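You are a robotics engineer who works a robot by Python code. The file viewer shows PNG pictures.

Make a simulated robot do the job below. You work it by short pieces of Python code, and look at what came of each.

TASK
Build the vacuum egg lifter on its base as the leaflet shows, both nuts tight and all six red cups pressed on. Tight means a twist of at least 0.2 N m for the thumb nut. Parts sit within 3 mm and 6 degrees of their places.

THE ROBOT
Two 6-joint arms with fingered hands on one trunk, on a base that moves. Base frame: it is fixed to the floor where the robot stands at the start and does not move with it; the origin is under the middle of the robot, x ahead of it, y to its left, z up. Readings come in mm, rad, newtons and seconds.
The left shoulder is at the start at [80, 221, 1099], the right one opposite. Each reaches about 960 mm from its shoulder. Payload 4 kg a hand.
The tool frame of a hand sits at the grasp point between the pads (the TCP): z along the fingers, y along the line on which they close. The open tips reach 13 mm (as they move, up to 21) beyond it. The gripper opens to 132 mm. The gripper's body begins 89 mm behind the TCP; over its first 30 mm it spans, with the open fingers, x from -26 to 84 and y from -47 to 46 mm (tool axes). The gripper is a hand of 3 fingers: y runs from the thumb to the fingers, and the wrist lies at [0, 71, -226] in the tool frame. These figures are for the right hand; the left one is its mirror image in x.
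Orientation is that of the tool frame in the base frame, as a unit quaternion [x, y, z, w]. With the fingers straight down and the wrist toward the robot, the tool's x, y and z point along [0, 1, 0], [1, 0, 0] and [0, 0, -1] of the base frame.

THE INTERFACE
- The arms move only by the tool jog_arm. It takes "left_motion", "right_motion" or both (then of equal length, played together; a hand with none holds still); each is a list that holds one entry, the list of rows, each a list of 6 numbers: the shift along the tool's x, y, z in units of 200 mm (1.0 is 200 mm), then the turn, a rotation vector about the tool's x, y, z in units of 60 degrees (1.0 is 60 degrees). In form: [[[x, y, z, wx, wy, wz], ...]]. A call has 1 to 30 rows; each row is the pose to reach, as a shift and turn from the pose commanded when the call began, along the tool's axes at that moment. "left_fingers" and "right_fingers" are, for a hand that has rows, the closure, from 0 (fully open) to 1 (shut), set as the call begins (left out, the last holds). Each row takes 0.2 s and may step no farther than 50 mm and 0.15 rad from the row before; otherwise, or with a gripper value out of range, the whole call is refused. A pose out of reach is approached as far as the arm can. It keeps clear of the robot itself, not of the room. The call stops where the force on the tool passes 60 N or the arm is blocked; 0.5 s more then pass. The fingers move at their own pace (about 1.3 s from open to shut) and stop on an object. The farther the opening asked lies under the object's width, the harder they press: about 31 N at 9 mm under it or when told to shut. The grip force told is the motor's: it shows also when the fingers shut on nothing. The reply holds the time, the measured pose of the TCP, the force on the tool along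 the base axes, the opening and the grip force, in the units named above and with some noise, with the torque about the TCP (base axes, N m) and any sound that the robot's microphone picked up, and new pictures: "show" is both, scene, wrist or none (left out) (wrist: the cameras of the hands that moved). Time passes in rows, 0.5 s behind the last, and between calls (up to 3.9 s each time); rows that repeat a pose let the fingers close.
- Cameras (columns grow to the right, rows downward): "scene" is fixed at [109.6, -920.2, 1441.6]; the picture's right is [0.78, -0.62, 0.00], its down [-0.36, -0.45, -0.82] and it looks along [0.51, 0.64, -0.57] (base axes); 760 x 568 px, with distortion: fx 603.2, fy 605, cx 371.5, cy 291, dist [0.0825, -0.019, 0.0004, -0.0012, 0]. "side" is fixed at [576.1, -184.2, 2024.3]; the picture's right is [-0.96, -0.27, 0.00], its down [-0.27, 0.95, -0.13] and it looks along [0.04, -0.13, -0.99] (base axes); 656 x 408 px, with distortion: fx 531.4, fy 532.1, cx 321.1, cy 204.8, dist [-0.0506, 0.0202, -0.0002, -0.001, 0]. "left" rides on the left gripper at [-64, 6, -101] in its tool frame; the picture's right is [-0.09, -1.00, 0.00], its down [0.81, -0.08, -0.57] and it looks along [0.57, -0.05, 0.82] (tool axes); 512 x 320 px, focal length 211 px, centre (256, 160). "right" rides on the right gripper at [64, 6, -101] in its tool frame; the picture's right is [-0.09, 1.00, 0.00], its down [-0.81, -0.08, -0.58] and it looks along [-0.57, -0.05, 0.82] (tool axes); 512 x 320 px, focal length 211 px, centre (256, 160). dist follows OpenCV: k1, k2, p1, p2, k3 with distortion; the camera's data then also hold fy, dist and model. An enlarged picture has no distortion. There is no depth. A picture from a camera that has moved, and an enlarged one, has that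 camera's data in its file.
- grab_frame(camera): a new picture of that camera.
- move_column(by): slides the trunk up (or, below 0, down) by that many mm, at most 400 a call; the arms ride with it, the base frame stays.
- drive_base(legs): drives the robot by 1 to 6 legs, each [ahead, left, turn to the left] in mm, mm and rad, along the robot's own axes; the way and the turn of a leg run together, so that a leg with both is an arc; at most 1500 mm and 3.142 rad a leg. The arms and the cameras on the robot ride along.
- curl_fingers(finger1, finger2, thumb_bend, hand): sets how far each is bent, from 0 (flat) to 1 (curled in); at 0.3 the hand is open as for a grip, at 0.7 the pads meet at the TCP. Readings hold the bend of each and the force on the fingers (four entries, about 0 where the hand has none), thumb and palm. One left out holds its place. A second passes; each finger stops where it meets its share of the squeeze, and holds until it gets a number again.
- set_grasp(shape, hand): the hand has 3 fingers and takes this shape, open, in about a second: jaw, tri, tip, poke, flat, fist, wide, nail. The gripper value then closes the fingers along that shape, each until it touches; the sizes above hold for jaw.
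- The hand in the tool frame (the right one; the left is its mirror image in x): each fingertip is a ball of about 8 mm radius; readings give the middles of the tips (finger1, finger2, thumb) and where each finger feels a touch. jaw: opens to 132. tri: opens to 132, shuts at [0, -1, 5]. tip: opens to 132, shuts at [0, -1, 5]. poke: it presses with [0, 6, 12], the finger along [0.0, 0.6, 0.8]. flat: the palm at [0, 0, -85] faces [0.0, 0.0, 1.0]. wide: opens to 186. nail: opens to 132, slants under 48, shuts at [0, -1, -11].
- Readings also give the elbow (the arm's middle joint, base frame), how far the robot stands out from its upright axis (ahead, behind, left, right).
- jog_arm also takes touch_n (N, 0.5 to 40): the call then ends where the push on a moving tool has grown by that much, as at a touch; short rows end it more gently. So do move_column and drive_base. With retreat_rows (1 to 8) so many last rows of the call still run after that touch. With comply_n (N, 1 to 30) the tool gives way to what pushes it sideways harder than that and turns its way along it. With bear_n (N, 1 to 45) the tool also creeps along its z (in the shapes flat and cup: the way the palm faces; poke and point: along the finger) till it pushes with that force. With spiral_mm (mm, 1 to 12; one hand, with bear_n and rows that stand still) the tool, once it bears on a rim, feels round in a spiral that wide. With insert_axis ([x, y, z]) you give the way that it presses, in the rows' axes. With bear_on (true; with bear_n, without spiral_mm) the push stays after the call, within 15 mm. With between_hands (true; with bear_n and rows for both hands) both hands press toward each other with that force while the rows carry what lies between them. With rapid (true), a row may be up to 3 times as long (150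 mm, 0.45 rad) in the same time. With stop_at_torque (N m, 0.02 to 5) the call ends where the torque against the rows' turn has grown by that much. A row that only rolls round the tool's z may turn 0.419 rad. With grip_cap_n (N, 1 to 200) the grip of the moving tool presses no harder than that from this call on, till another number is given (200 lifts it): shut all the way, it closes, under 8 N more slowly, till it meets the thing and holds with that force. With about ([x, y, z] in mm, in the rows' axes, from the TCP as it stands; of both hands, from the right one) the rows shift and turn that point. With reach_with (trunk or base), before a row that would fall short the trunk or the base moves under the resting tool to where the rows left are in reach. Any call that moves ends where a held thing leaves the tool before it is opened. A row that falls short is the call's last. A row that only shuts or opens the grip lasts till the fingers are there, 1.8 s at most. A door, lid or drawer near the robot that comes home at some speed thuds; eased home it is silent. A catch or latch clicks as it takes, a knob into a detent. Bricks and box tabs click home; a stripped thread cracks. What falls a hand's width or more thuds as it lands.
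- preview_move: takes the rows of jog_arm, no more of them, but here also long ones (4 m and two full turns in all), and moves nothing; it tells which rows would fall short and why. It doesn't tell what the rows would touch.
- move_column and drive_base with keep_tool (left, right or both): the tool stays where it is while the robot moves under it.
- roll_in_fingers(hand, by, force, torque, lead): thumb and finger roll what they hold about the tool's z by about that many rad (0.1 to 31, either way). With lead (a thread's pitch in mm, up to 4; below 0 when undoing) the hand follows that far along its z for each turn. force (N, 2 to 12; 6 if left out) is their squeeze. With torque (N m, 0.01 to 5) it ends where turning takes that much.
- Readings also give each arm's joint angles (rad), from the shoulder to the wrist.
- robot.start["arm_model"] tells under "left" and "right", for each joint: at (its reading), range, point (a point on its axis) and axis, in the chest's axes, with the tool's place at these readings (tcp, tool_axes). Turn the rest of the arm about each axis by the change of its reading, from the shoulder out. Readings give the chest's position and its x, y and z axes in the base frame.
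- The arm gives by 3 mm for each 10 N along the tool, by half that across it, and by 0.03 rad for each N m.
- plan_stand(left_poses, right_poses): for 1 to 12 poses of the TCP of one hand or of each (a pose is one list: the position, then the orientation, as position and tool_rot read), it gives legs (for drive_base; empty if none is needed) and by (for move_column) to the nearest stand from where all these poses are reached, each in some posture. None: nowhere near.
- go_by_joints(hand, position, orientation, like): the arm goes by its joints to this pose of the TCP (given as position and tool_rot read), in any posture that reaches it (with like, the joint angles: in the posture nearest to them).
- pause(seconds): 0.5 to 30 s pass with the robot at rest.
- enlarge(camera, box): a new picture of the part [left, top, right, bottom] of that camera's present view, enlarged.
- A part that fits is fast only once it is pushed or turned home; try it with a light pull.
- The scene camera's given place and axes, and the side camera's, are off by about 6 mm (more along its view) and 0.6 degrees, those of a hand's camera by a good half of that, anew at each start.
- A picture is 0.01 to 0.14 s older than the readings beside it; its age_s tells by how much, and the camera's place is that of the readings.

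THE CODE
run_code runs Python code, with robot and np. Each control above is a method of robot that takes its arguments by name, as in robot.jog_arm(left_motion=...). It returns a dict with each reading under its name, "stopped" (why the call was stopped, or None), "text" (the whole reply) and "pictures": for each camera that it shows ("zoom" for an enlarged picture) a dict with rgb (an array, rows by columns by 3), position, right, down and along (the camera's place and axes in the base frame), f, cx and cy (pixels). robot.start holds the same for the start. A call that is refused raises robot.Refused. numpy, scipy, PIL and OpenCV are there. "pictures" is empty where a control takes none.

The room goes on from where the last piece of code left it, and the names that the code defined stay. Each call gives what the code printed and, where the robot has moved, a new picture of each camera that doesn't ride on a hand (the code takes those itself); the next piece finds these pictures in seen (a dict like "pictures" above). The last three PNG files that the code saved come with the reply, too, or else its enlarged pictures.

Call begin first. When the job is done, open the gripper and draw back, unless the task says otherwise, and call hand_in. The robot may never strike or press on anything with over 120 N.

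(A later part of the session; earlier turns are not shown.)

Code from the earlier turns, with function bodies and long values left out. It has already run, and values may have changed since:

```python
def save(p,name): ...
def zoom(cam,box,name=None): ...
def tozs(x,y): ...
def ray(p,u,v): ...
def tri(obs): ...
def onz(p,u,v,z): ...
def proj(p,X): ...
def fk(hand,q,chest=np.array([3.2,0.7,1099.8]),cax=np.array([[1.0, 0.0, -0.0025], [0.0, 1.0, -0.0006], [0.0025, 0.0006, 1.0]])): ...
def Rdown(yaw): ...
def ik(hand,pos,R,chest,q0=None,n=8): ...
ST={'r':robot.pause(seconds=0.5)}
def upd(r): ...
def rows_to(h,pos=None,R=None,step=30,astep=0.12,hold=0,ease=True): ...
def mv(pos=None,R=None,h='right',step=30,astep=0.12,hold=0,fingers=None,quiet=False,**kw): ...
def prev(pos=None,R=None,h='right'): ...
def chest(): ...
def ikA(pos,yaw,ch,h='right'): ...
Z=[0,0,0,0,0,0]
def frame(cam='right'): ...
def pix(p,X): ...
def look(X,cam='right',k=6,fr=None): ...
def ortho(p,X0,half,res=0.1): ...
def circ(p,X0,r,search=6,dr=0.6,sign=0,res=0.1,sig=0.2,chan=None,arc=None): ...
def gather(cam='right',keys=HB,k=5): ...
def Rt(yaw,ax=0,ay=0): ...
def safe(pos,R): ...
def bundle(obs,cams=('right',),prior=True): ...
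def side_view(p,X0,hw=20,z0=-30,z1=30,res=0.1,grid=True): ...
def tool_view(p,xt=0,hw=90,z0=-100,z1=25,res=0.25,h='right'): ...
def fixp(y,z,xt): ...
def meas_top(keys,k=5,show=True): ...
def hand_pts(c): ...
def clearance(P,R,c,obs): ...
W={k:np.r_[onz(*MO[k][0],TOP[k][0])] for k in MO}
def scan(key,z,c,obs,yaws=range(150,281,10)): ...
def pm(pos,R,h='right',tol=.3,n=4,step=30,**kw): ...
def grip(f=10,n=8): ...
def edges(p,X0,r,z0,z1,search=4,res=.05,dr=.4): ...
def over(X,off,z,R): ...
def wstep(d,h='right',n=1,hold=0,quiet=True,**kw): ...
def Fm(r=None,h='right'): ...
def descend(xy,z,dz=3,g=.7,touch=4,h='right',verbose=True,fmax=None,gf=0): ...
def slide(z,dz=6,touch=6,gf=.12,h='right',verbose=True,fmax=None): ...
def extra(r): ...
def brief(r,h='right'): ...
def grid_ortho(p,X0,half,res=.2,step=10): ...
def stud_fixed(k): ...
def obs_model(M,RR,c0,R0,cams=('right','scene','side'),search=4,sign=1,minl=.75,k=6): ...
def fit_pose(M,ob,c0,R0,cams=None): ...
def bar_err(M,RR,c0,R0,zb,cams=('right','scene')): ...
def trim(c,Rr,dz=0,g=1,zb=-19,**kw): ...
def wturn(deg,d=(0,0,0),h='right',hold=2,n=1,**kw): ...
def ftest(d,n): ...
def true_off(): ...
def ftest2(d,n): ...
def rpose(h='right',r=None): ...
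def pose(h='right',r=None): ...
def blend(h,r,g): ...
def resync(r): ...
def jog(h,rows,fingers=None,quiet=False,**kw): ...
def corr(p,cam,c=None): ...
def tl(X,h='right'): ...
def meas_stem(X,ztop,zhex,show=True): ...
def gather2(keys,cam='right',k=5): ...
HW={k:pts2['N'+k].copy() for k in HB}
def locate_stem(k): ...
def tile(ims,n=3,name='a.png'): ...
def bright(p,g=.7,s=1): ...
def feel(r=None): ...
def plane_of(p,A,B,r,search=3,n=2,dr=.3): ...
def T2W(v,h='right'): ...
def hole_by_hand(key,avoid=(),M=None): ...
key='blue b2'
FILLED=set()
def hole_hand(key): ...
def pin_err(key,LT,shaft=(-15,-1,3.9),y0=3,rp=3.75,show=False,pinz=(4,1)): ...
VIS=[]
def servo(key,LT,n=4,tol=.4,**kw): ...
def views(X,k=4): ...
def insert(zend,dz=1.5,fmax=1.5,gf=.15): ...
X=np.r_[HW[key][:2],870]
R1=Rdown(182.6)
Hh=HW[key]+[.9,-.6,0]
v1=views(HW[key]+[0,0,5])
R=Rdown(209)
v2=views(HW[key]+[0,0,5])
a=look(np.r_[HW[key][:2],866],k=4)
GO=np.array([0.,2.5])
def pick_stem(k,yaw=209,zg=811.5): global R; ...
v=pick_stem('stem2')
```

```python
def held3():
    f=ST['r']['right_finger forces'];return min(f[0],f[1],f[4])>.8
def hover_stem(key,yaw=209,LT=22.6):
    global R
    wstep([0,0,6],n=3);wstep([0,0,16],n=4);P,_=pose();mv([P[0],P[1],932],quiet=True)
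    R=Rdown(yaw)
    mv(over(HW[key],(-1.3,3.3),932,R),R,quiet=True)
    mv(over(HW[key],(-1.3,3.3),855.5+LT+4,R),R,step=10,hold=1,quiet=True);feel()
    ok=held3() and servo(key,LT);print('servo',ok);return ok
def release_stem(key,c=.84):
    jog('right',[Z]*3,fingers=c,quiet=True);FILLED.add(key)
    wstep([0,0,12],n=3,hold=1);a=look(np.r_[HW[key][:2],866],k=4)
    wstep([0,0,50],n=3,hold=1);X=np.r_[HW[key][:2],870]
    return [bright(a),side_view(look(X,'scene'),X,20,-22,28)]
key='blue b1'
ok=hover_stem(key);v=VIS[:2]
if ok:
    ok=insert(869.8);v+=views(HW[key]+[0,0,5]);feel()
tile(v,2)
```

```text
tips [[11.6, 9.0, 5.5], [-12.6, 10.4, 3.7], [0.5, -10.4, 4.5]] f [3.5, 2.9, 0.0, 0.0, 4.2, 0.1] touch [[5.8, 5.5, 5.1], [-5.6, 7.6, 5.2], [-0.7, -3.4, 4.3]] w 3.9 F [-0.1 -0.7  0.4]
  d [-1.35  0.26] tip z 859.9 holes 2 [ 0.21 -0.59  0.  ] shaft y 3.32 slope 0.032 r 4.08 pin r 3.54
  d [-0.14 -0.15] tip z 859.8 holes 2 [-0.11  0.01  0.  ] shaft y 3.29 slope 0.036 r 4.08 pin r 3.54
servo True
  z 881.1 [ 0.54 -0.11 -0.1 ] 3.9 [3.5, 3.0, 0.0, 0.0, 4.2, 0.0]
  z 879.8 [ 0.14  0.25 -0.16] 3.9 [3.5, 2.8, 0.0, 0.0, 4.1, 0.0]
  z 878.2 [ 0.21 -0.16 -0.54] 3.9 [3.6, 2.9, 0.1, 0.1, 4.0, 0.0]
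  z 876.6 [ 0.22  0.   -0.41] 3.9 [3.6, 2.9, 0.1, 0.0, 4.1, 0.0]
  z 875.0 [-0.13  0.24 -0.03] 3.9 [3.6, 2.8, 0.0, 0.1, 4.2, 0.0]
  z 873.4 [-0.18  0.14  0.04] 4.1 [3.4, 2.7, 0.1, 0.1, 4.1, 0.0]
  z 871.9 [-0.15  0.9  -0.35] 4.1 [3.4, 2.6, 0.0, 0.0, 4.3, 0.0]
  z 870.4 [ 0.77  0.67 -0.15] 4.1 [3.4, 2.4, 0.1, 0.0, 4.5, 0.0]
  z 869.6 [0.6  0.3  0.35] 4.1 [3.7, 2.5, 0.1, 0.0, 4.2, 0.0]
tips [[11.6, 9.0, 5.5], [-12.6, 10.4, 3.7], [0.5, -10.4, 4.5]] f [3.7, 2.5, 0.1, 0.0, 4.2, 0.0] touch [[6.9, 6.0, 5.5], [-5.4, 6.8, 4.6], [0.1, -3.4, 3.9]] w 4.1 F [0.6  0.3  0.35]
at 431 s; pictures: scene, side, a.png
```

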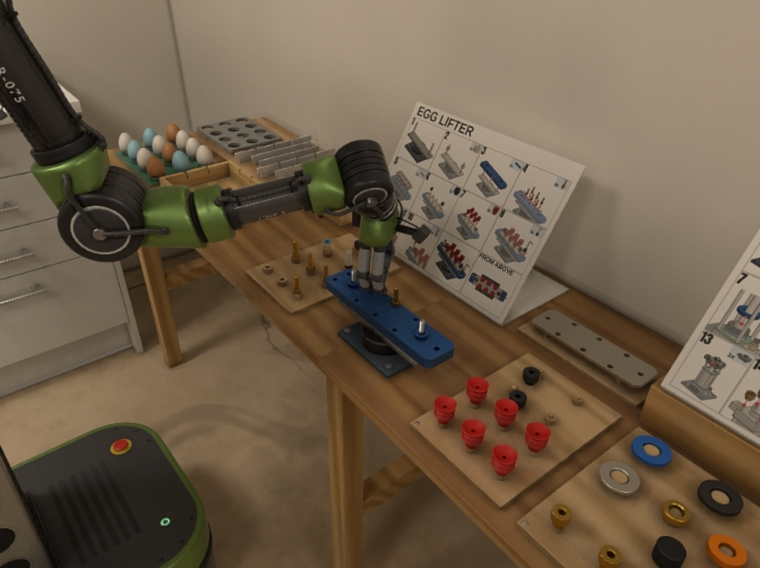

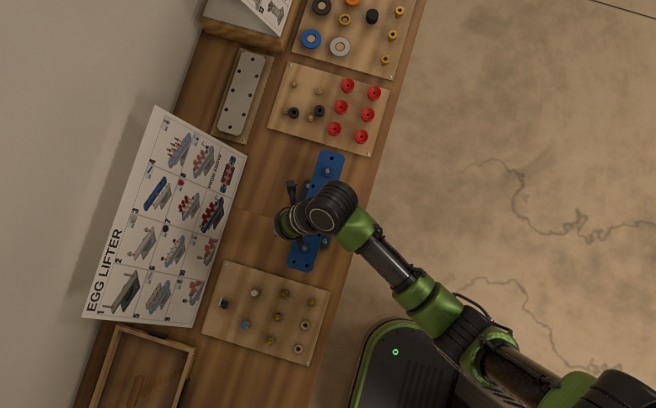

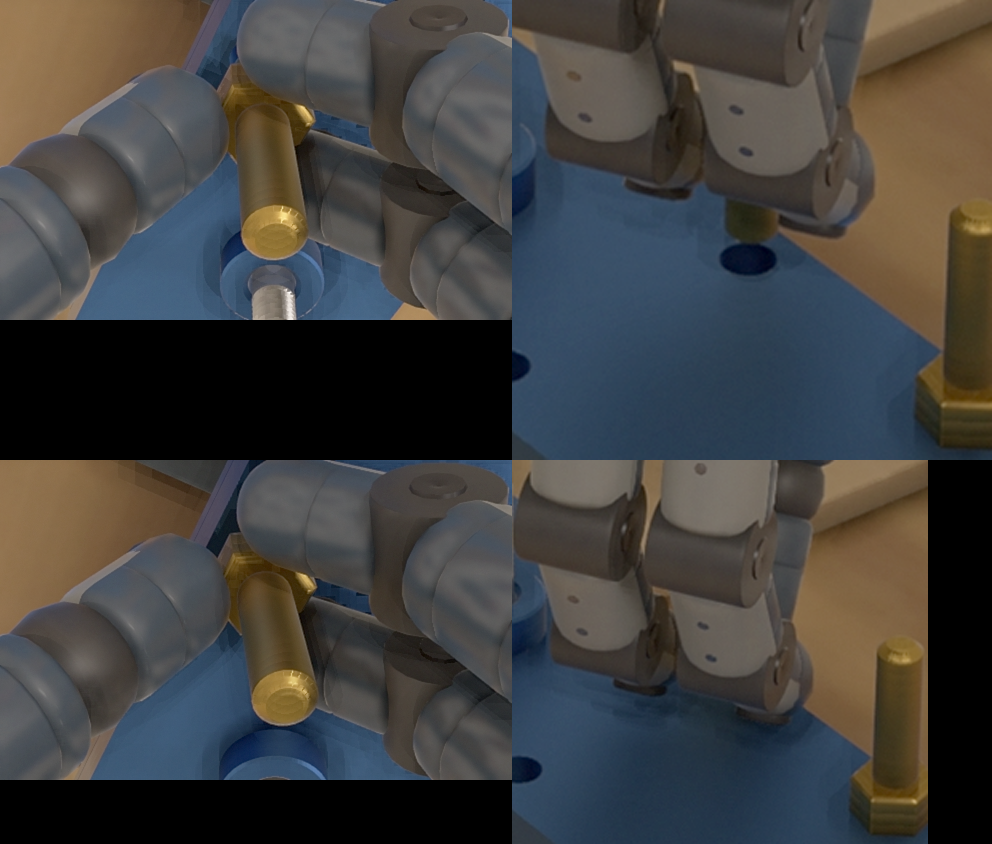

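```python
v=release_stem(key)
SL=np.array([627.7,-231.4]);SR=np.array([624.5,-406.9])
OBA={'studL':(*SL,4,887.5),'studR':(*SR,4,887.5),'bossL':(*SL,10,864),'bossR':(*SR,10,864)}
def obs_now():
    o=dict(OBA)
    for k in FILLED: o[k]=(*HW[k][:2],3.8,891.5)
    return o
for y in range(180,261,5):
    Rr=Rdown(y);P=over(HW['blue b3'],(-1,3.3),869.5,Rr);print(y,clearance(P,Rr,.96,obs_now())[0],clearance(P,Rr,.89,obs_now())[0],end=' | ')
v+=pick_stem('stem3');tile(v,3)
```

```text
180 9.9 8.6 | 185 9.3 7.7 | 190 7.8 6.9 | 195 5.5 5.3 | 200 3.4 2.5 | 205 1.7 0.1 | 210 0.6 -1.8 | 215 0.2 -2.8 | 220 0.4 -2.8 | 225 1.4 -1.7 | 230 3.0 0.3 | 235 5.1 2.8 | 240 5.1 2.8 | 245 3.2 0.5 | 250 1.7 -1.3 | 255 0.9 -2.2 | 260 0.8 -2.1 | shaft [ 580.33 -120.25  834.5 ] 3.8000000000000003 top [ 579.69 -118.98  834.5 ] 2.63 0.7
holder [ 579.84 -119.78  799.5 ] 9.46 0.6777777777777778
stem at [ 579.86 -119.33] was [ 579.67 -120.59]
tips [[12.1, 10.3, 5.7], [-11.7, 9.7, 5.5], [-0.1, -10.8, 2.8]] f [5.1, 3.3, 0.1, 0.0, 2.8, 0.0] touch [[6.4, 7.2, 8.9], [-5.6, 8.2, 7.6], [-1.4, -3.5, 4.5]] w 5.6 F [-1.35 -0.99  0.2 ]
tips [[12.2, 9.9, 5.0], [-11.7, 8.3, 5.0], [0.1, -11.0, 3.4]] f [3.4, 2.4, 0.0, 0.0, 2.5, 0.0] touch [[6.3, 5.9, 4.8], [-5.9, 5.8, 5.0], [-0.9, -3.5, 3.1]] w 5.7 F [-0.25 -0.69 -0.07]
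tips [[12.1, 9.4, 5.2], [-11.3, 7.4, 4.7], [0.1, -11.0, 3.4]] f [4.3, 3.2, 0.1, 0.0, 4.5, 0.0] touch [[7.2, 6.4, 4.7], [-6.0, 5.5, 4.7], [-1.4, -3.9, 3.3]] w 5.1 F [-0.49 -0.24 -0.4 ]
at 449 s; pictures: scene, side, a.png
```

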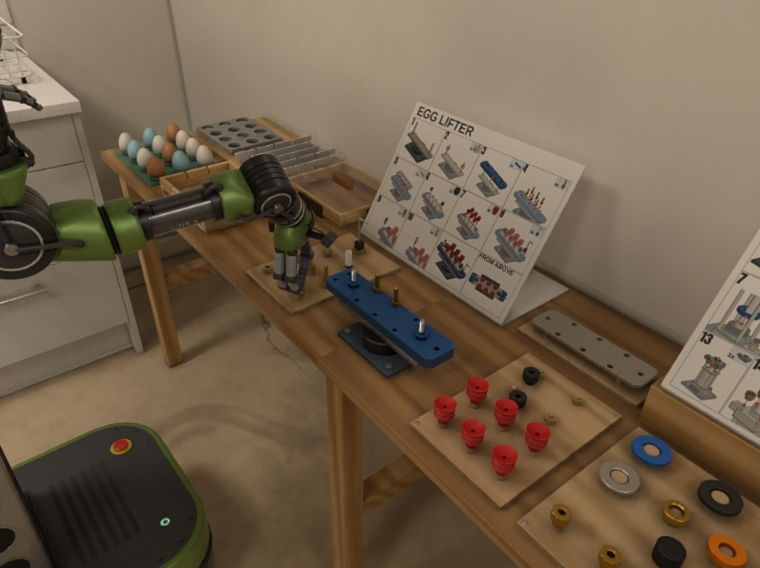

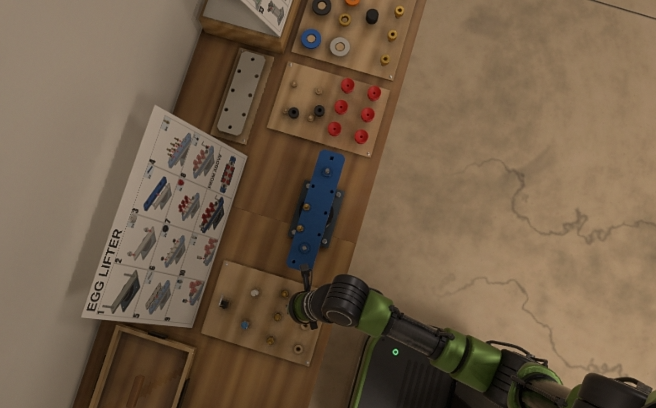

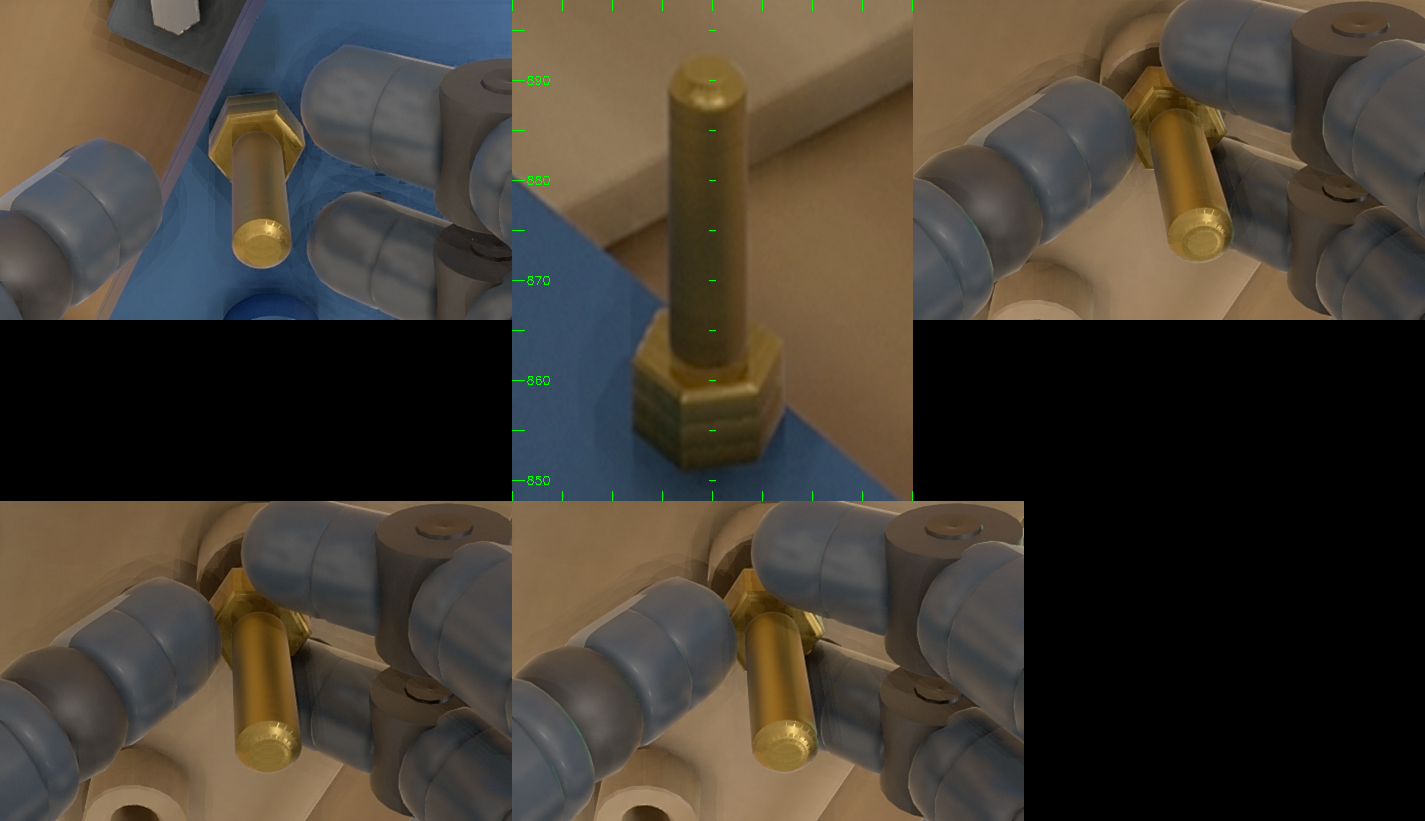

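```python
key='blue b3'
ok=hover_stem(key,196);tile(VIS,2)
```

```text
tips [[12.1, 9.4, 5.2], [-11.3, 7.4, 4.7], [0.1, -11.0, 3.4]] f [4.1, 3.3, 0.0, 0.0, 4.5, 0.2] touch [[6.6, 6.6, 5.1], [-6.4, 6.3, 5.3], [-1.2, -4.2, 4.2]] w 5.1 F [0.7 0.6 0.4]
  d [-2.15  0.11] tip z 859.5 holes 1 [ 0.22 -1.24  0.  ] shaft y 3.13 slope 0.064 r 4.12 pin r 3.84
  d [-0.21 -0.55] tip z 859.7 holes 1 [-0.31 -0.94  0.  ] shaft y 3.15 slope 0.064 r 4.10 pin r 3.76
  d [-0.36  0.78] tip z 859.7 holes 1 [-0.23 -0.34  0.  ] shaft y 3.15 slope 0.064 r 4.10 pin r 3.94
  d [0.32 0.17] tip z 859.9 holes 1 [-0.12  0.01  0.  ] shaft y 3.15 slope 0.064 r 4.10 pin r 3.90
servo True
at 458 s; pictures: scene, side, a.png
```

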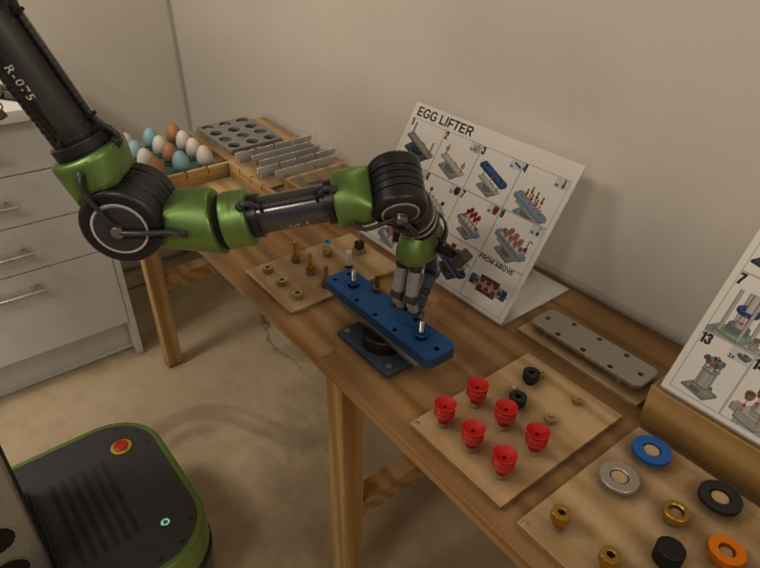

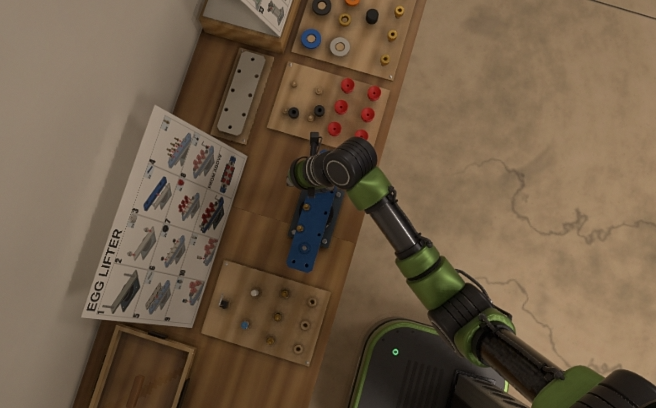

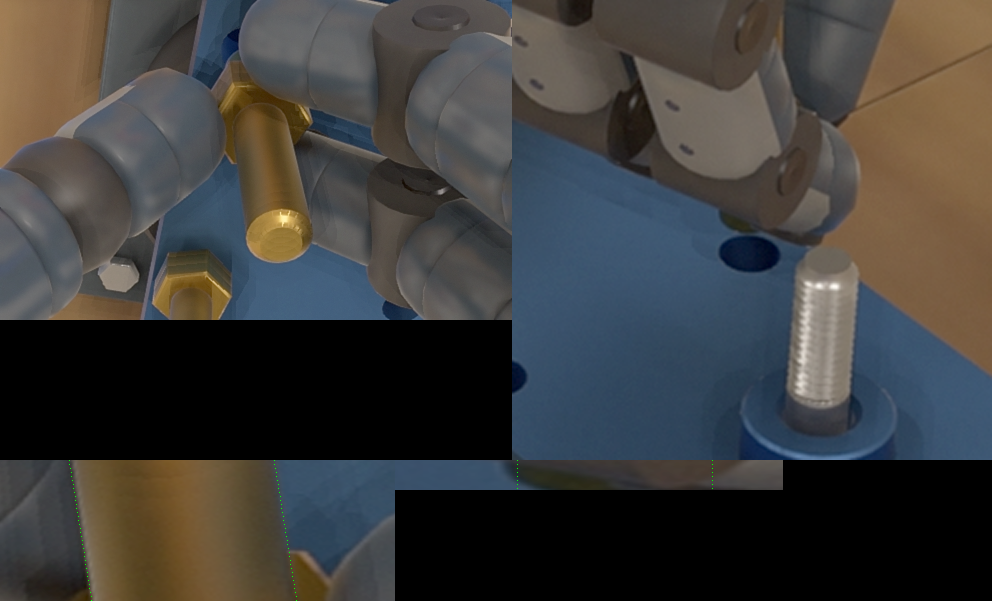

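```python
def about_tip(Rn,tip,dz=0,**kw):
    X=T2W(tip)+[0,0,dz];return mv(X-Rn@np.array(tip,float),Rn,astep=.06,hold=1,quiet=True,**kw)
Rr=Rt(212,-3.3);print([clearance(over(HW[key],(-1,3.3),z,Rr),Rr,.96,obs_now()) for z in(882,876,873,870)])
about_tip(Rr,[0,1.7,22.6])
ok=servo(key,22.6,y0=2.5);print(ok);tile(VIS,2)
```

```text
[(np.float64(6.3), 'studR'), (np.float64(4.0), 'studR'), (np.float64(3.0), 'studR'), (np.float64(1.9), 'studR')]
  d [ 0.44 -0.05] tip z 859.8 holes 2 [-0.   -0.09  0.  ] shaft y 3.37 slope 0.064 r 4.10 pin r 3.56
  d [ 0.25 -0.11] tip z 859.7 holes 2 [0.55 0.02 0.  ] shaft y 3.68 slope 0.088 r 4.14 pin r 3.60
True
at 460 s; pictures: scene, side, a.png
```

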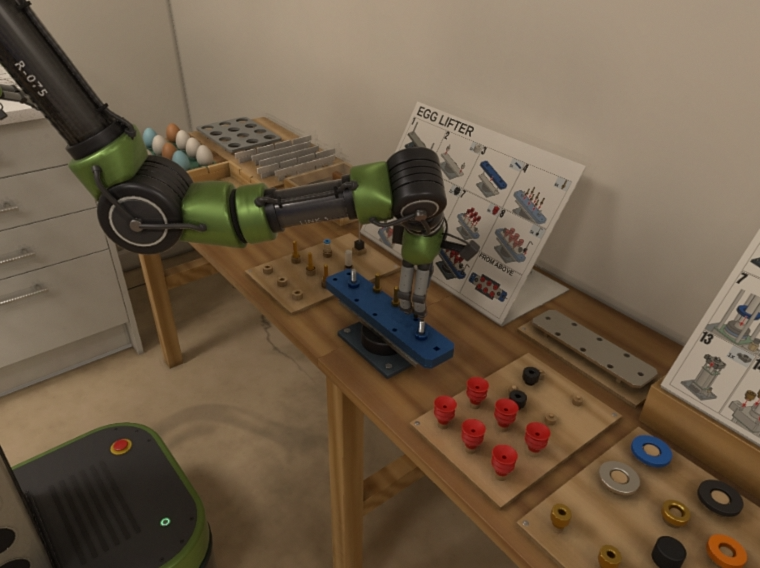

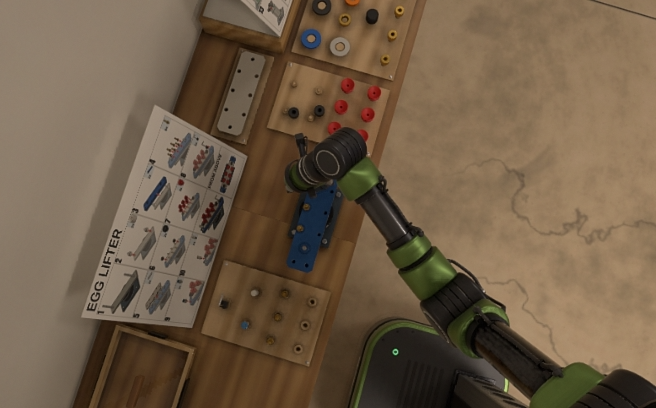

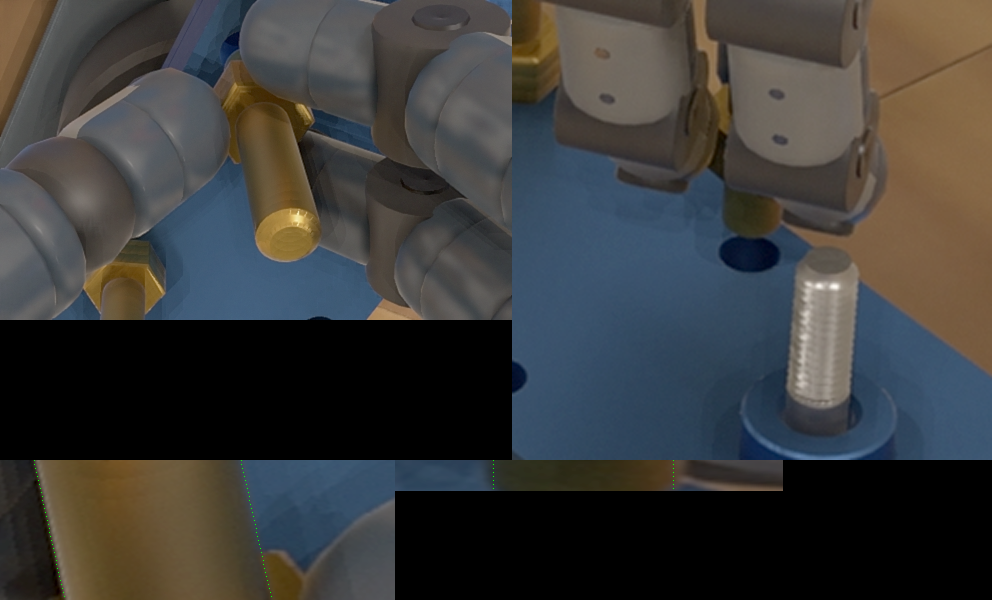

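```python
ok=insert(873.5);v=views(HW[key]+[0,0,5])
if ok:
    about_tip(Rt(197,-3.3),[-.5,2.5,18])
    ok=insert(870);feel();v+=views(HW[key]+[0,0,5])
print(ok);tile(v,2)
```

```text
z 880.6 [ 0.16 -0.28 -0.58] 4.3 [4.7, 4.1, 0.0, 0.1, 6.3, 0.1]
  z 879.0 [ 0.11 -0.16 -0.1 ] 4.3 [4.7, 4.2, 0.1, 0.0, 6.3, 0.0]
  z 877.3 [-0.14 -0.25 -0.04] 4.3 [4.7, 4.2, 0.0, 0.0, 6.2, 0.1]
  z 875.6 [ 0.35  0.21 -0.22] 4.3 [4.7, 4.1, 0.1, 0.0, 6.2, 0.0]
  z 874.1 [0.31 0.23 0.2 ] 4.3 [4.6, 4.4, 0.1, 0.0, 6.4, 0.0]
  z 873.6 [ 0.09  0.3  -0.31] 4.3 [4.6, 4.6, 0.1, 0.0, 6.8, 0.1]
  z 872.3 [-0.21  0.49 -0.31] 4.3 [5.0, 4.8, 0.0, 0.0, 6.3, 0.1]
  z 870.5 [ 0.37  0.   -0.14] 4.3 [4.9, 4.6, 0.0, 0.0, 6.7, 0.1]
  z 869.9 [ 0.45 -0.12 -0.56] 4.3 [4.9, 4.7, 0.0, 0.0, 6.7, 0.0]
tips [[12.1, 9.4, 5.2], [-11.3, 7.4, 4.7], [-0.6, -10.1, 2.2]] f [4.9, 4.7, 0.0, 0.0, 6.7, 0.0] touch [[7.4, 5.7, 4.9], [-6.0, 5.5, 4.9], [-1.2, -2.9, 3.4]] w 4.3 F [ 0.45 -0.12 -0.56]
True
at 469 s; pictures: scene, side, a.png
```

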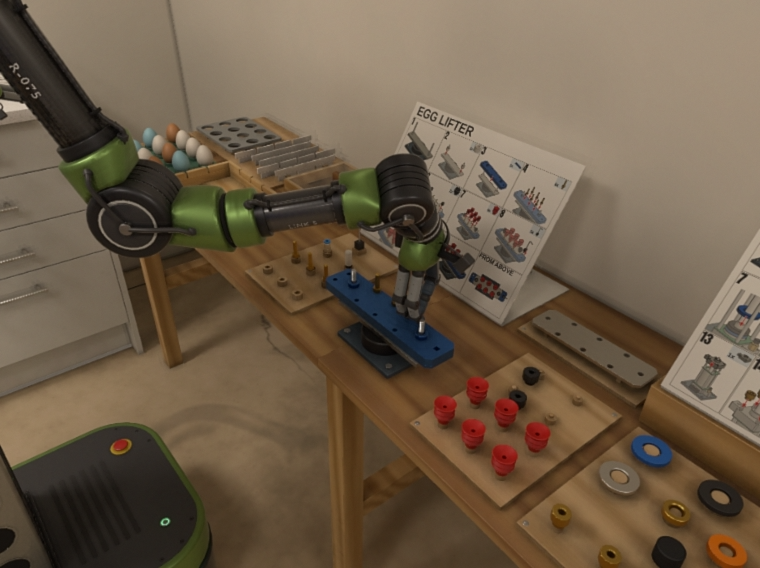

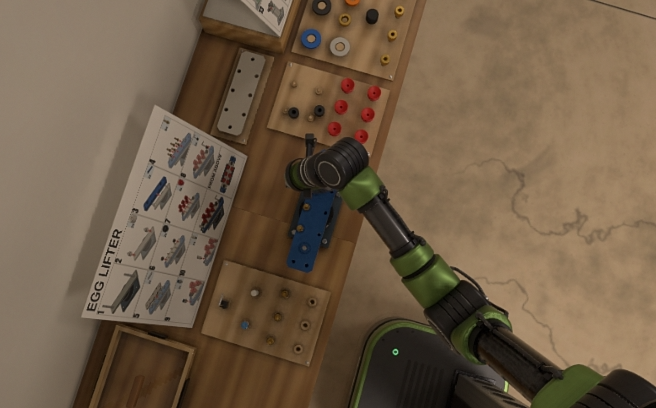

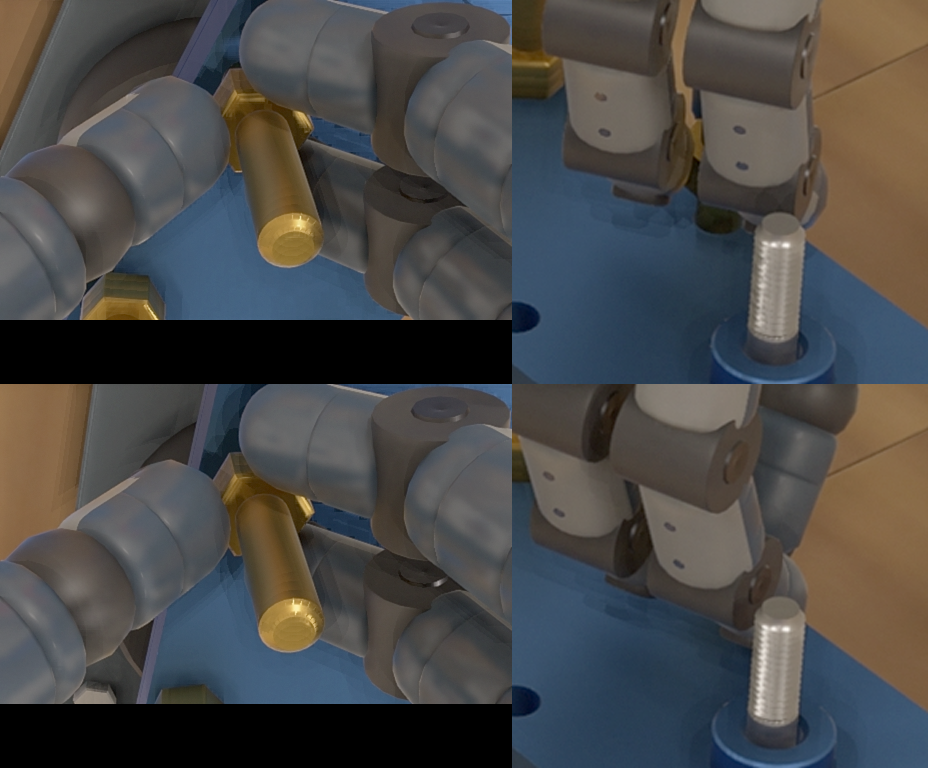

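```python
v=release_stem(key,.87)
v+=pick_stem('stem4');tile(v,3)
```

```text
shaft [646.04 -11.47 834.5 ] 3.8000000000000003 top [645.91 -11.4  834.5 ] 2.62 0.6888888888888889
holder [646.14 -11.92 799.5 ] 9.35 0.6666666666666666
stem at [646.11 -11.61] was [647.19 -10.87]
tips [[12.0, 10.4, 6.1], [-11.1, 11.3, 4.8], [0.2, -11.6, 4.4]] f [3.3, 3.5, 0.0, 0.0, 3.9, 0.0] touch [[5.6, 7.6, 8.1], [-7.6, 6.9, 4.9], [-0.6, -4.5, 3.9]] w 5.2 F [ 0.2  -0.71  0.16]
tips [[11.7, 9.5, 5.3], [-11.7, 10.0, 5.2], [0.6, -11.3, 4.1]] f [2.2, 2.2, 0.0, 0.0, 2.6, 0.0] touch [[6.0, 7.2, 5.0], [-7.7, 6.5, 5.0], [1.4, -3.1, 4.2]] w 4.0 F [-0.02  0.11 -0.35]
tips [[11.8, 8.9, 5.4], [-11.7, 10.0, 5.2], [-0.6, -10.1, 4.2]] f [3.1, 3.4, 0.0, 0.0, 4.4, 0.0] touch [[6.1, 6.6, 5.1], [-6.3, 5.4, 4.2], [1.3, -3.5, 3.6]] w 4.6 F [ 0.1  -0.18 -0.22]
at 489 s; pictures: scene, side, a.png
```

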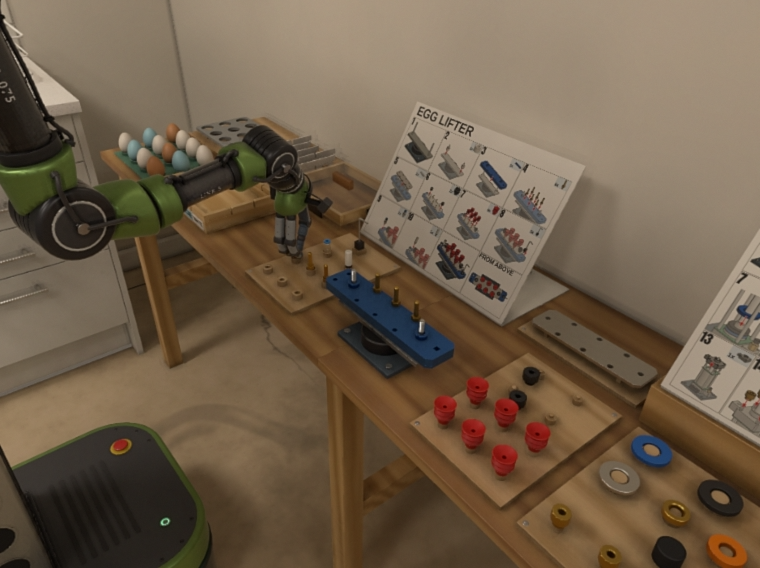

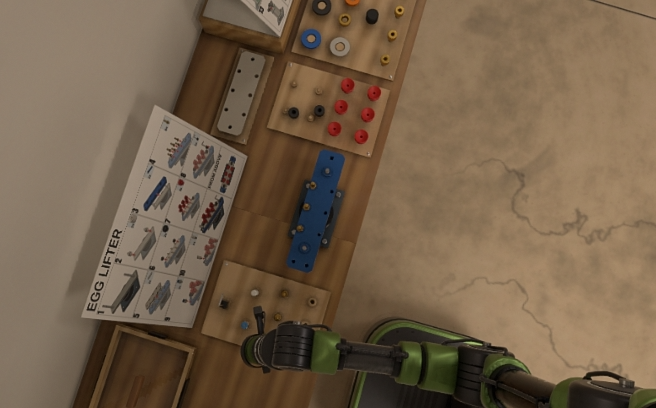

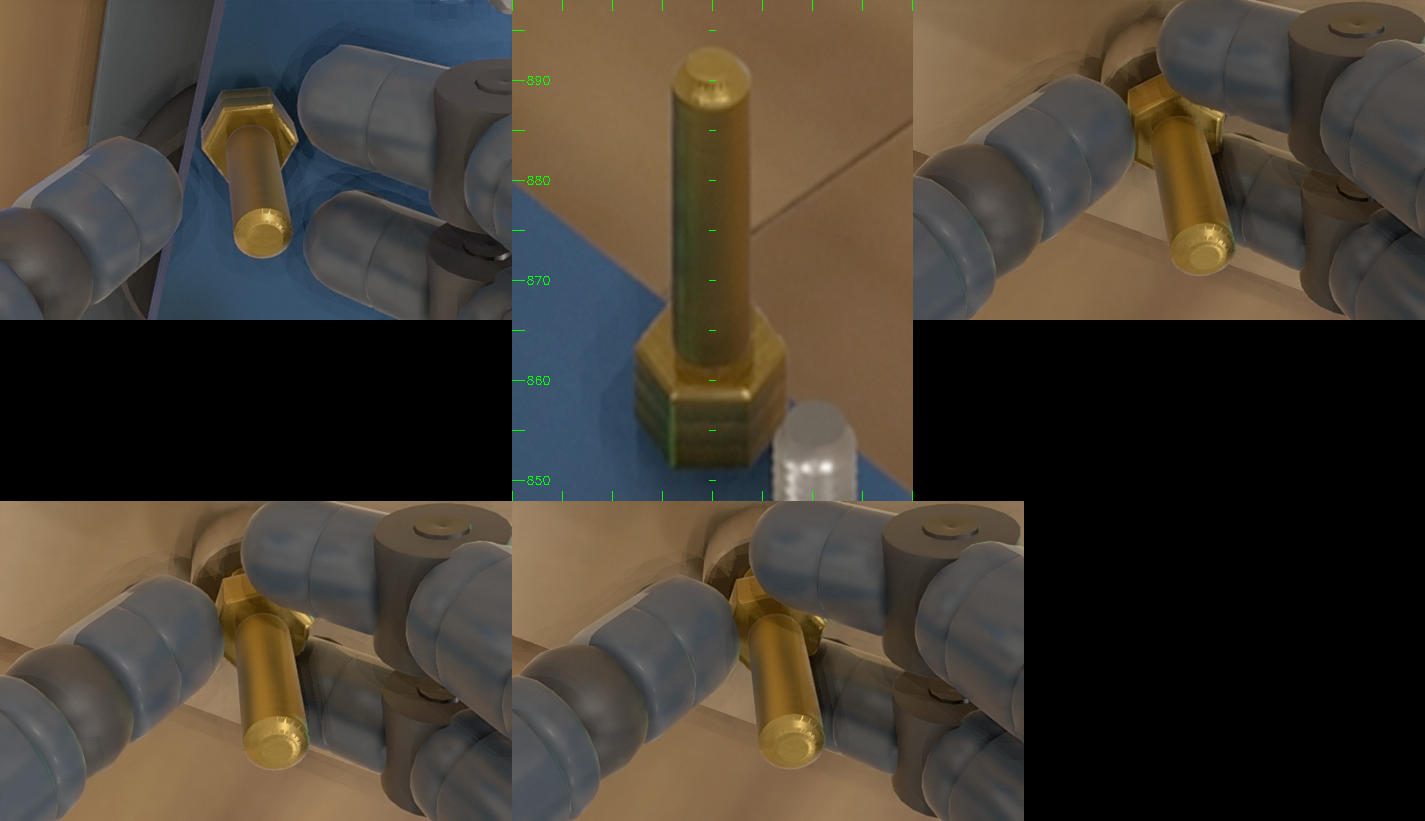

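```python
def hover_stem(key,yaw=213,LT=22.6):
    global R
    wstep([0,0,6],n=3);wstep([0,0,16],n=4);P,_=pose();mv([P[0],P[1],932],quiet=True)
    mv(over(HW[key],(0,3),932,Rdown(yaw)),Rdown(yaw),quiet=True)
    pl=plane_of(look(T2W([0,2,-5]),k=4),T2W([0,3,-15]),T2W([0,3,-1]),3.9)
    sl=np.clip(pl['sl'],-.1,.1);yt=tl(pl['B'])[1]-sl*(LT+1);print('slope',sl,'tip y',yt)
    R=Rt(yaw,-np.degrees(sl));tip=np.array([-.7,yt,LT])
    mv(np.r_[HW[key][:2],905]-R@tip,R,quiet=True)
    mv(np.r_[HW[key][:2],859.5]-R@tip,R,step=10,hold=1,quiet=True);feel()
    ok=held3() and servo(key,LT);print('servo',ok);return ok
key='blue a3'
ok=hover_stem(key);v=VIS[:2]
if ok:
    ok=insert(870);v+=views(HW[key]+[0,0,5]);feel()
print(ok);tile(v,2)
```

```text
slope 0.05200000000000021 tip y 2.2487378414888504
tips [[11.8, 8.8, 5.7], [-11.8, 10.3, 4.9], [-0.6, -10.1, 4.2]] f [3.2, 3.8, 0.0, 0.0, 4.7, 0.0] touch [[6.1, 6.6, 5.5], [-7.1, 7.7, 5.1], [0.5, -2.7, 4.7]] w 3.5 F [-0.1  0.6 -1.1]
  d [-0.02  0.56] tip z 859.4 holes 2 [-0.14  0.73  0.  ] shaft y 4.16 slope 0.088 r 4.20 pin r 3.66
  d [-0.46 -0.03] tip z 859.3 holes 2 [-0.77  0.81  0.  ] shaft y 4.20 slope 0.088 r 4.20 pin r 3.64
  d [-0.01 -0.93] tip z 859.0 holes 2 [-0.43 -0.38  0.  ] shaft y 4.20 slope 0.088 r 4.20 pin r 3.62
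  d [0.08 0.27] tip z 858.7 holes 2 [-0.11 -0.54  0.  ] shaft y 4.17 slope 0.076 r 4.16 pin r 3.54
servo True
  z 879.7 [ 0.01  0.37 -0.06] 3.2 [3.8, 3.7, 0.0, 0.1, 5.0, 0.0]
  z 878.4 [ 0.22 -0.13 -0.22] 3.4 [3.8, 3.7, 0.1, 0.0, 4.9, 0.0]
  z 877.0 [ 0.12 -0.5  -0.2 ] 3.4 [3.9, 3.7, 0.0, 0.1, 4.8, 0.0]
  z 875.6 [-0.19 -0.01 -0.13] 3.4 [3.7, 3.7, 0.0, 0.0, 5.2, 0.0]
  z 874.3 [0.24 0.78 0.84] 3.5 [3.6, 4.0, 0.1, 0.1, 5.3, 0.0]
  z 872.9 [ 0.28  0.12 -0.3 ] 3.5 [3.9, 3.7, 0.0, 0.1, 5.2, 0.0]
  z 871.2 [ 0.   -0.05  0.01] 4.3 [4.0, 3.2, 0.0, 0.0, 4.8, 0.0]
  z 869.9 [ 0.03  0.01 -0.18] 4.4 [4.2, 3.3, 0.0, 0.1, 4.8, 0.0]
tips [[11.6, 8.1, 4.3], [-12.4, 10.4, 5.6], [0.3, -9.5, 3.5]] f [4.2, 3.3, 0.0, 0.1, 4.8, 0.0] touch [[6.2, 5.2, 5.1], [-6.8, 6.8, 4.7], [1.2, -2.4, 4.3]] w 4.4 F [ 0.03  0.01 -0.18]
True
at 507 s; pictures: scene, side, a.png
```

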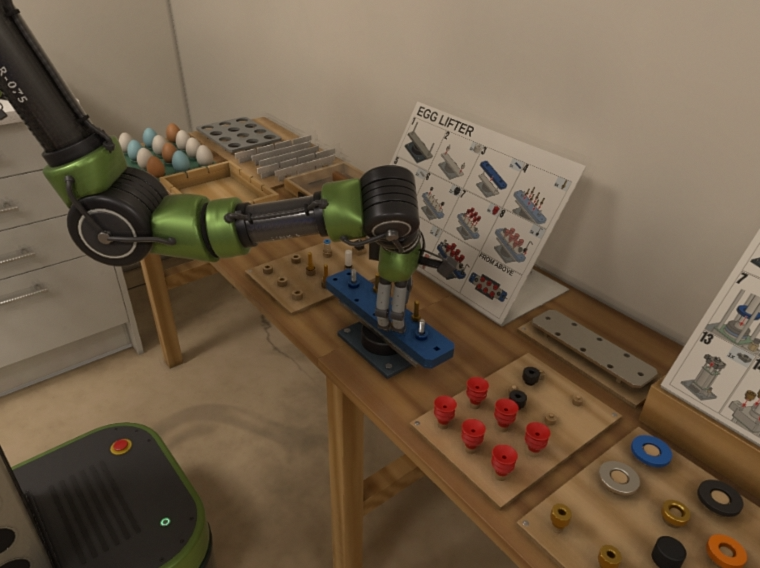

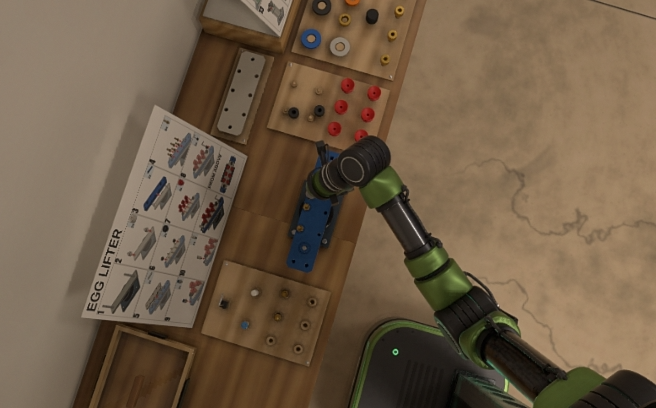

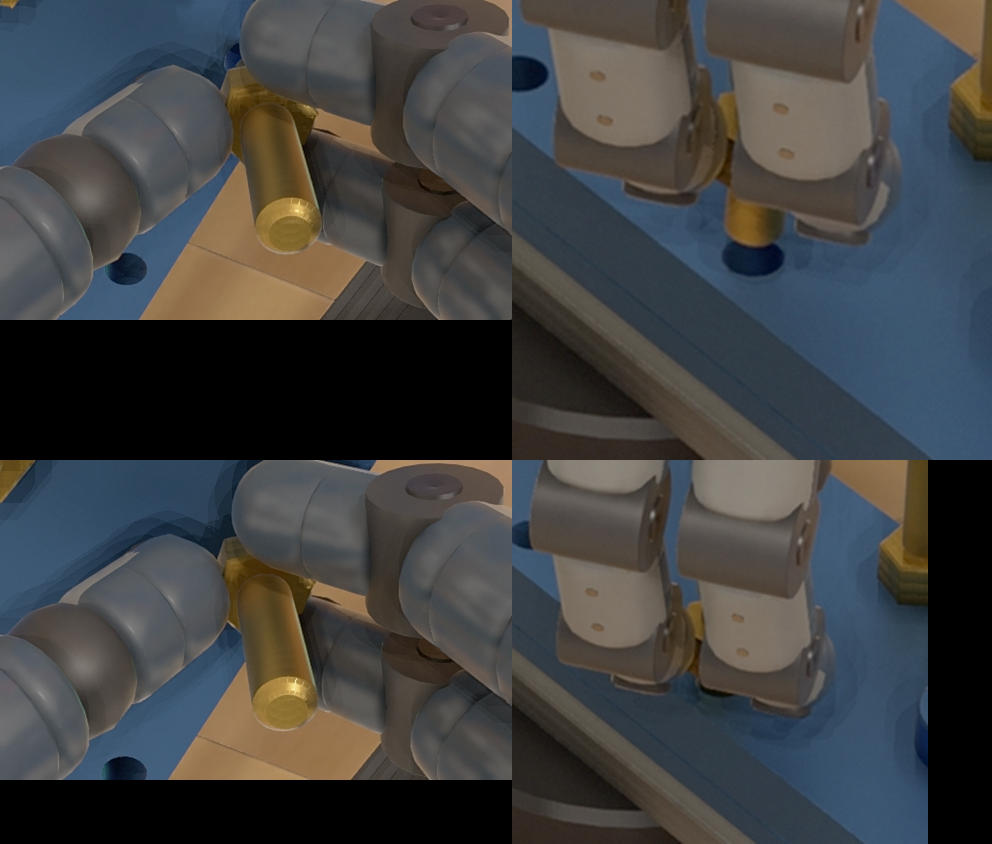

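```python
def pick_stem(k,yaw=209,zg=811.3):
    global R
    R=Rdown(yaw);P,_=pose()
    if np.linalg.norm(P[:2]-W[k][:2])>10:
        if P[2]<925: mv([P[0],P[1],930],quiet=True)
        mv(over(W[k],GO,930,R),R,fingers=.82,quiet=True)
    a,e,c,c2=locate_stem(k)
    est=[x['X'][:2] for x in(c,c2) if x['inl']>.55 and np.linalg.norm(x['X'][:2]-W[k][:2])<2.5]
    X=np.mean(est,0) if est else W[k][:2].copy()
    X=X+e['rt'][:2]*((e['X'][:2]-X)@e['rt'][:2])
    print('stem at',X,'was',W[k][:2])
    mv(over(X,GO,zg,R),R,step=8,hold=1,touch_n=4,quiet=True)
    jog('right',[Z]*10,fingers=1,grip_cap_n=5,quiet=True);feel()
    v=[bright(look(T2W([0,2,-3]),k=4))]
    for i in range(4):
        wstep([0,0,1],hold=4)
    jog('right',[Z]*5,fingers=1,grip_cap_n=6.5,quiet=True);feel();v.append(bright(look(T2W([0,2,-3]),k=4)))
    return v
v=release_stem(key,.85)
v+=pick_stem('stem5');tile(v,2)
```

```text
shaft [646.49 -65.83 834.5 ] 3.9000000000000004 top [646.46 -65.83 834.5 ] 2.64 0.6777777777777778
holder [646.55 -66.28 799.5 ] 9.36 0.7222222222222222
stem at [646.59 -66.01] was [645.6  -66.29]
tips [[11.8, 10.3, 5.3], [-12.3, 12.0, 5.7], [-0.5, -11.8, 4.1]] f [2.4, 2.1, 0.1, 0.0, 2.8, 0.0] touch [[5.8, 8.3, 9.2], [-7.0, 7.4, 5.0], [-1.1, -5.4, 4.2]] w 6.1 F [-0.14 -0.62  0.19]
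tips [[11.4, 8.0, 5.1], [-11.5, 9.5, 4.2], [0.2, -12.0, 3.5]] f [2.3, 2.2, 0.0, 0.0, 2.4, 0.0] touch [[5.7, 5.6, 5.5], [-5.6, 6.1, 4.6], [0.8, -3.6, 3.8]] w 7.1 F [-0.31  0.08 -0.12]
at 526 s; pictures: scene, side, a.png
```

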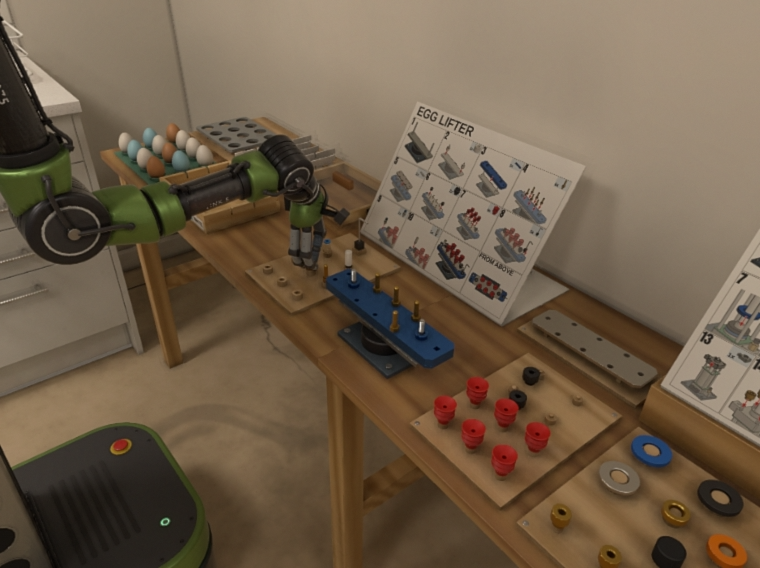

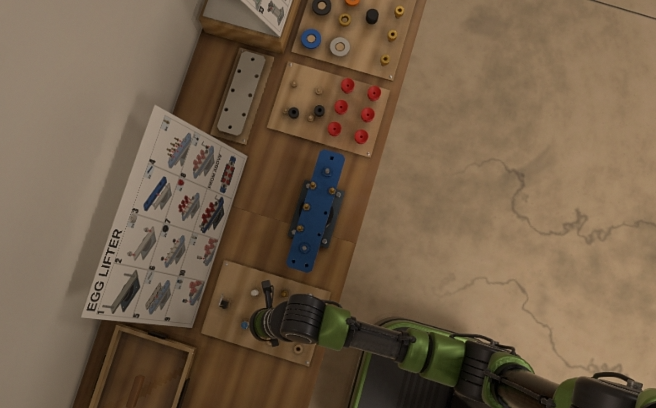

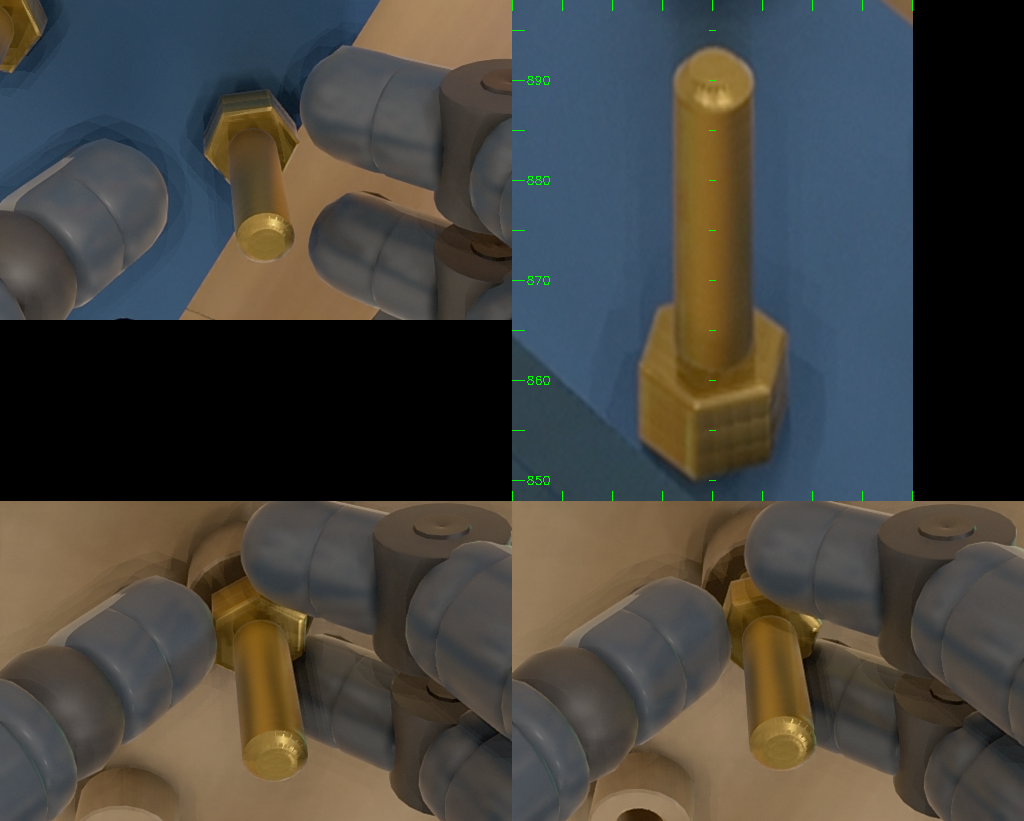

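```python
key='blue a2'
ok=hover_stem(key);v=VIS[:2]
if ok:
    ok=insert(870);v+=views(HW[key]+[0,0,5]);feel()
print(ok);tile(v,2)
```

```text
slope 0.0400000000000002 tip y 1.676049622340848
tips [[11.4, 8.0, 5.1], [-12.8, 9.4, 4.3], [0.3, -11.2, 2.9]] f [2.4, 2.0, 0.0, 0.1, 2.4, 0.1] touch [[5.5, 6.1, 4.2], [-6.6, 6.2, 3.5], [0.9, -4.5, 4.5]] w 6.6 F [-0.8 -0.2 -0.4]
  d [ 1.03 -0.83] tip z 859.6 holes 1 [ 0.84 -0.55  0.  ] shaft y 2.68 slope 0.048 r 4.08 pin r 3.60
  d [ 0.02 -0.78] tip z 859.5 holes 1 [ 0.84 -1.33  0.  ] shaft y 2.64 slope 0.048 r 4.08 pin r 3.58
  d [-0.62  0.36] tip z 859.4 holes 1 [ 0.24 -1.17  0.  ] shaft y 2.66 slope 0.048 r 4.10 pin r 3.54
  d [-0.02 -0.32] tip z 859.4 holes 1 [ 0.34 -1.32  0.  ] shaft y 2.66 slope 0.048 r 4.10 pin r 3.54
servo True
  z 880.2 [ 0.09  0.13 -0.33] 6.6 [2.5, 2.2, 0.0, 0.1, 2.5, 0.1]
  z 878.9 [ 0.14 -0.21 -0.43] 6.6 [2.4, 2.3, 0.1, 0.0, 2.5, 0.0]
  z 877.2 [ 0.12 -0.05 -0.54] 6.6 [2.4, 2.2, 0.0, 0.0, 2.5, 0.0]
  z 875.7 [-0.12 -0.28 -0.04] 6.6 [2.4, 2.2, 0.0, 0.0, 2.4, 0.0]
  z 874.2 [-0.14 -0.21  0.25] 6.7 [2.3, 2.2, 0.1, 0.0, 2.7, 0.0]
  z 872.8 [ 0.43  0.1  -0.07] 6.7 [2.4, 2.2, 0.0, 0.0, 2.6, 0.0]
  z 871.2 [0.39 0.09 0.07] 6.7 [2.4, 2.3, 0.0, 0.0, 2.6, 0.0]
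  z 869.8 [ 0.22  0.23 -0.14] 6.5 [2.4, 2.2, 0.1, 0.0, 2.9, 0.1]
tips [[11.4, 8.0, 5.1], [-12.8, 9.4, 4.3], [0.3, -11.2, 2.9]] f [2.4, 2.2, 0.1, 0.0, 2.9, 0.1] touch [[5.9, 5.5, 4.1], [-5.8, 6.2, 4.3], [1.8, -3.5, 3.6]] w 6.5 F [ 0.22  0.23 -0.14]
True
at 543 s; pictures: scene, side, a.png
```

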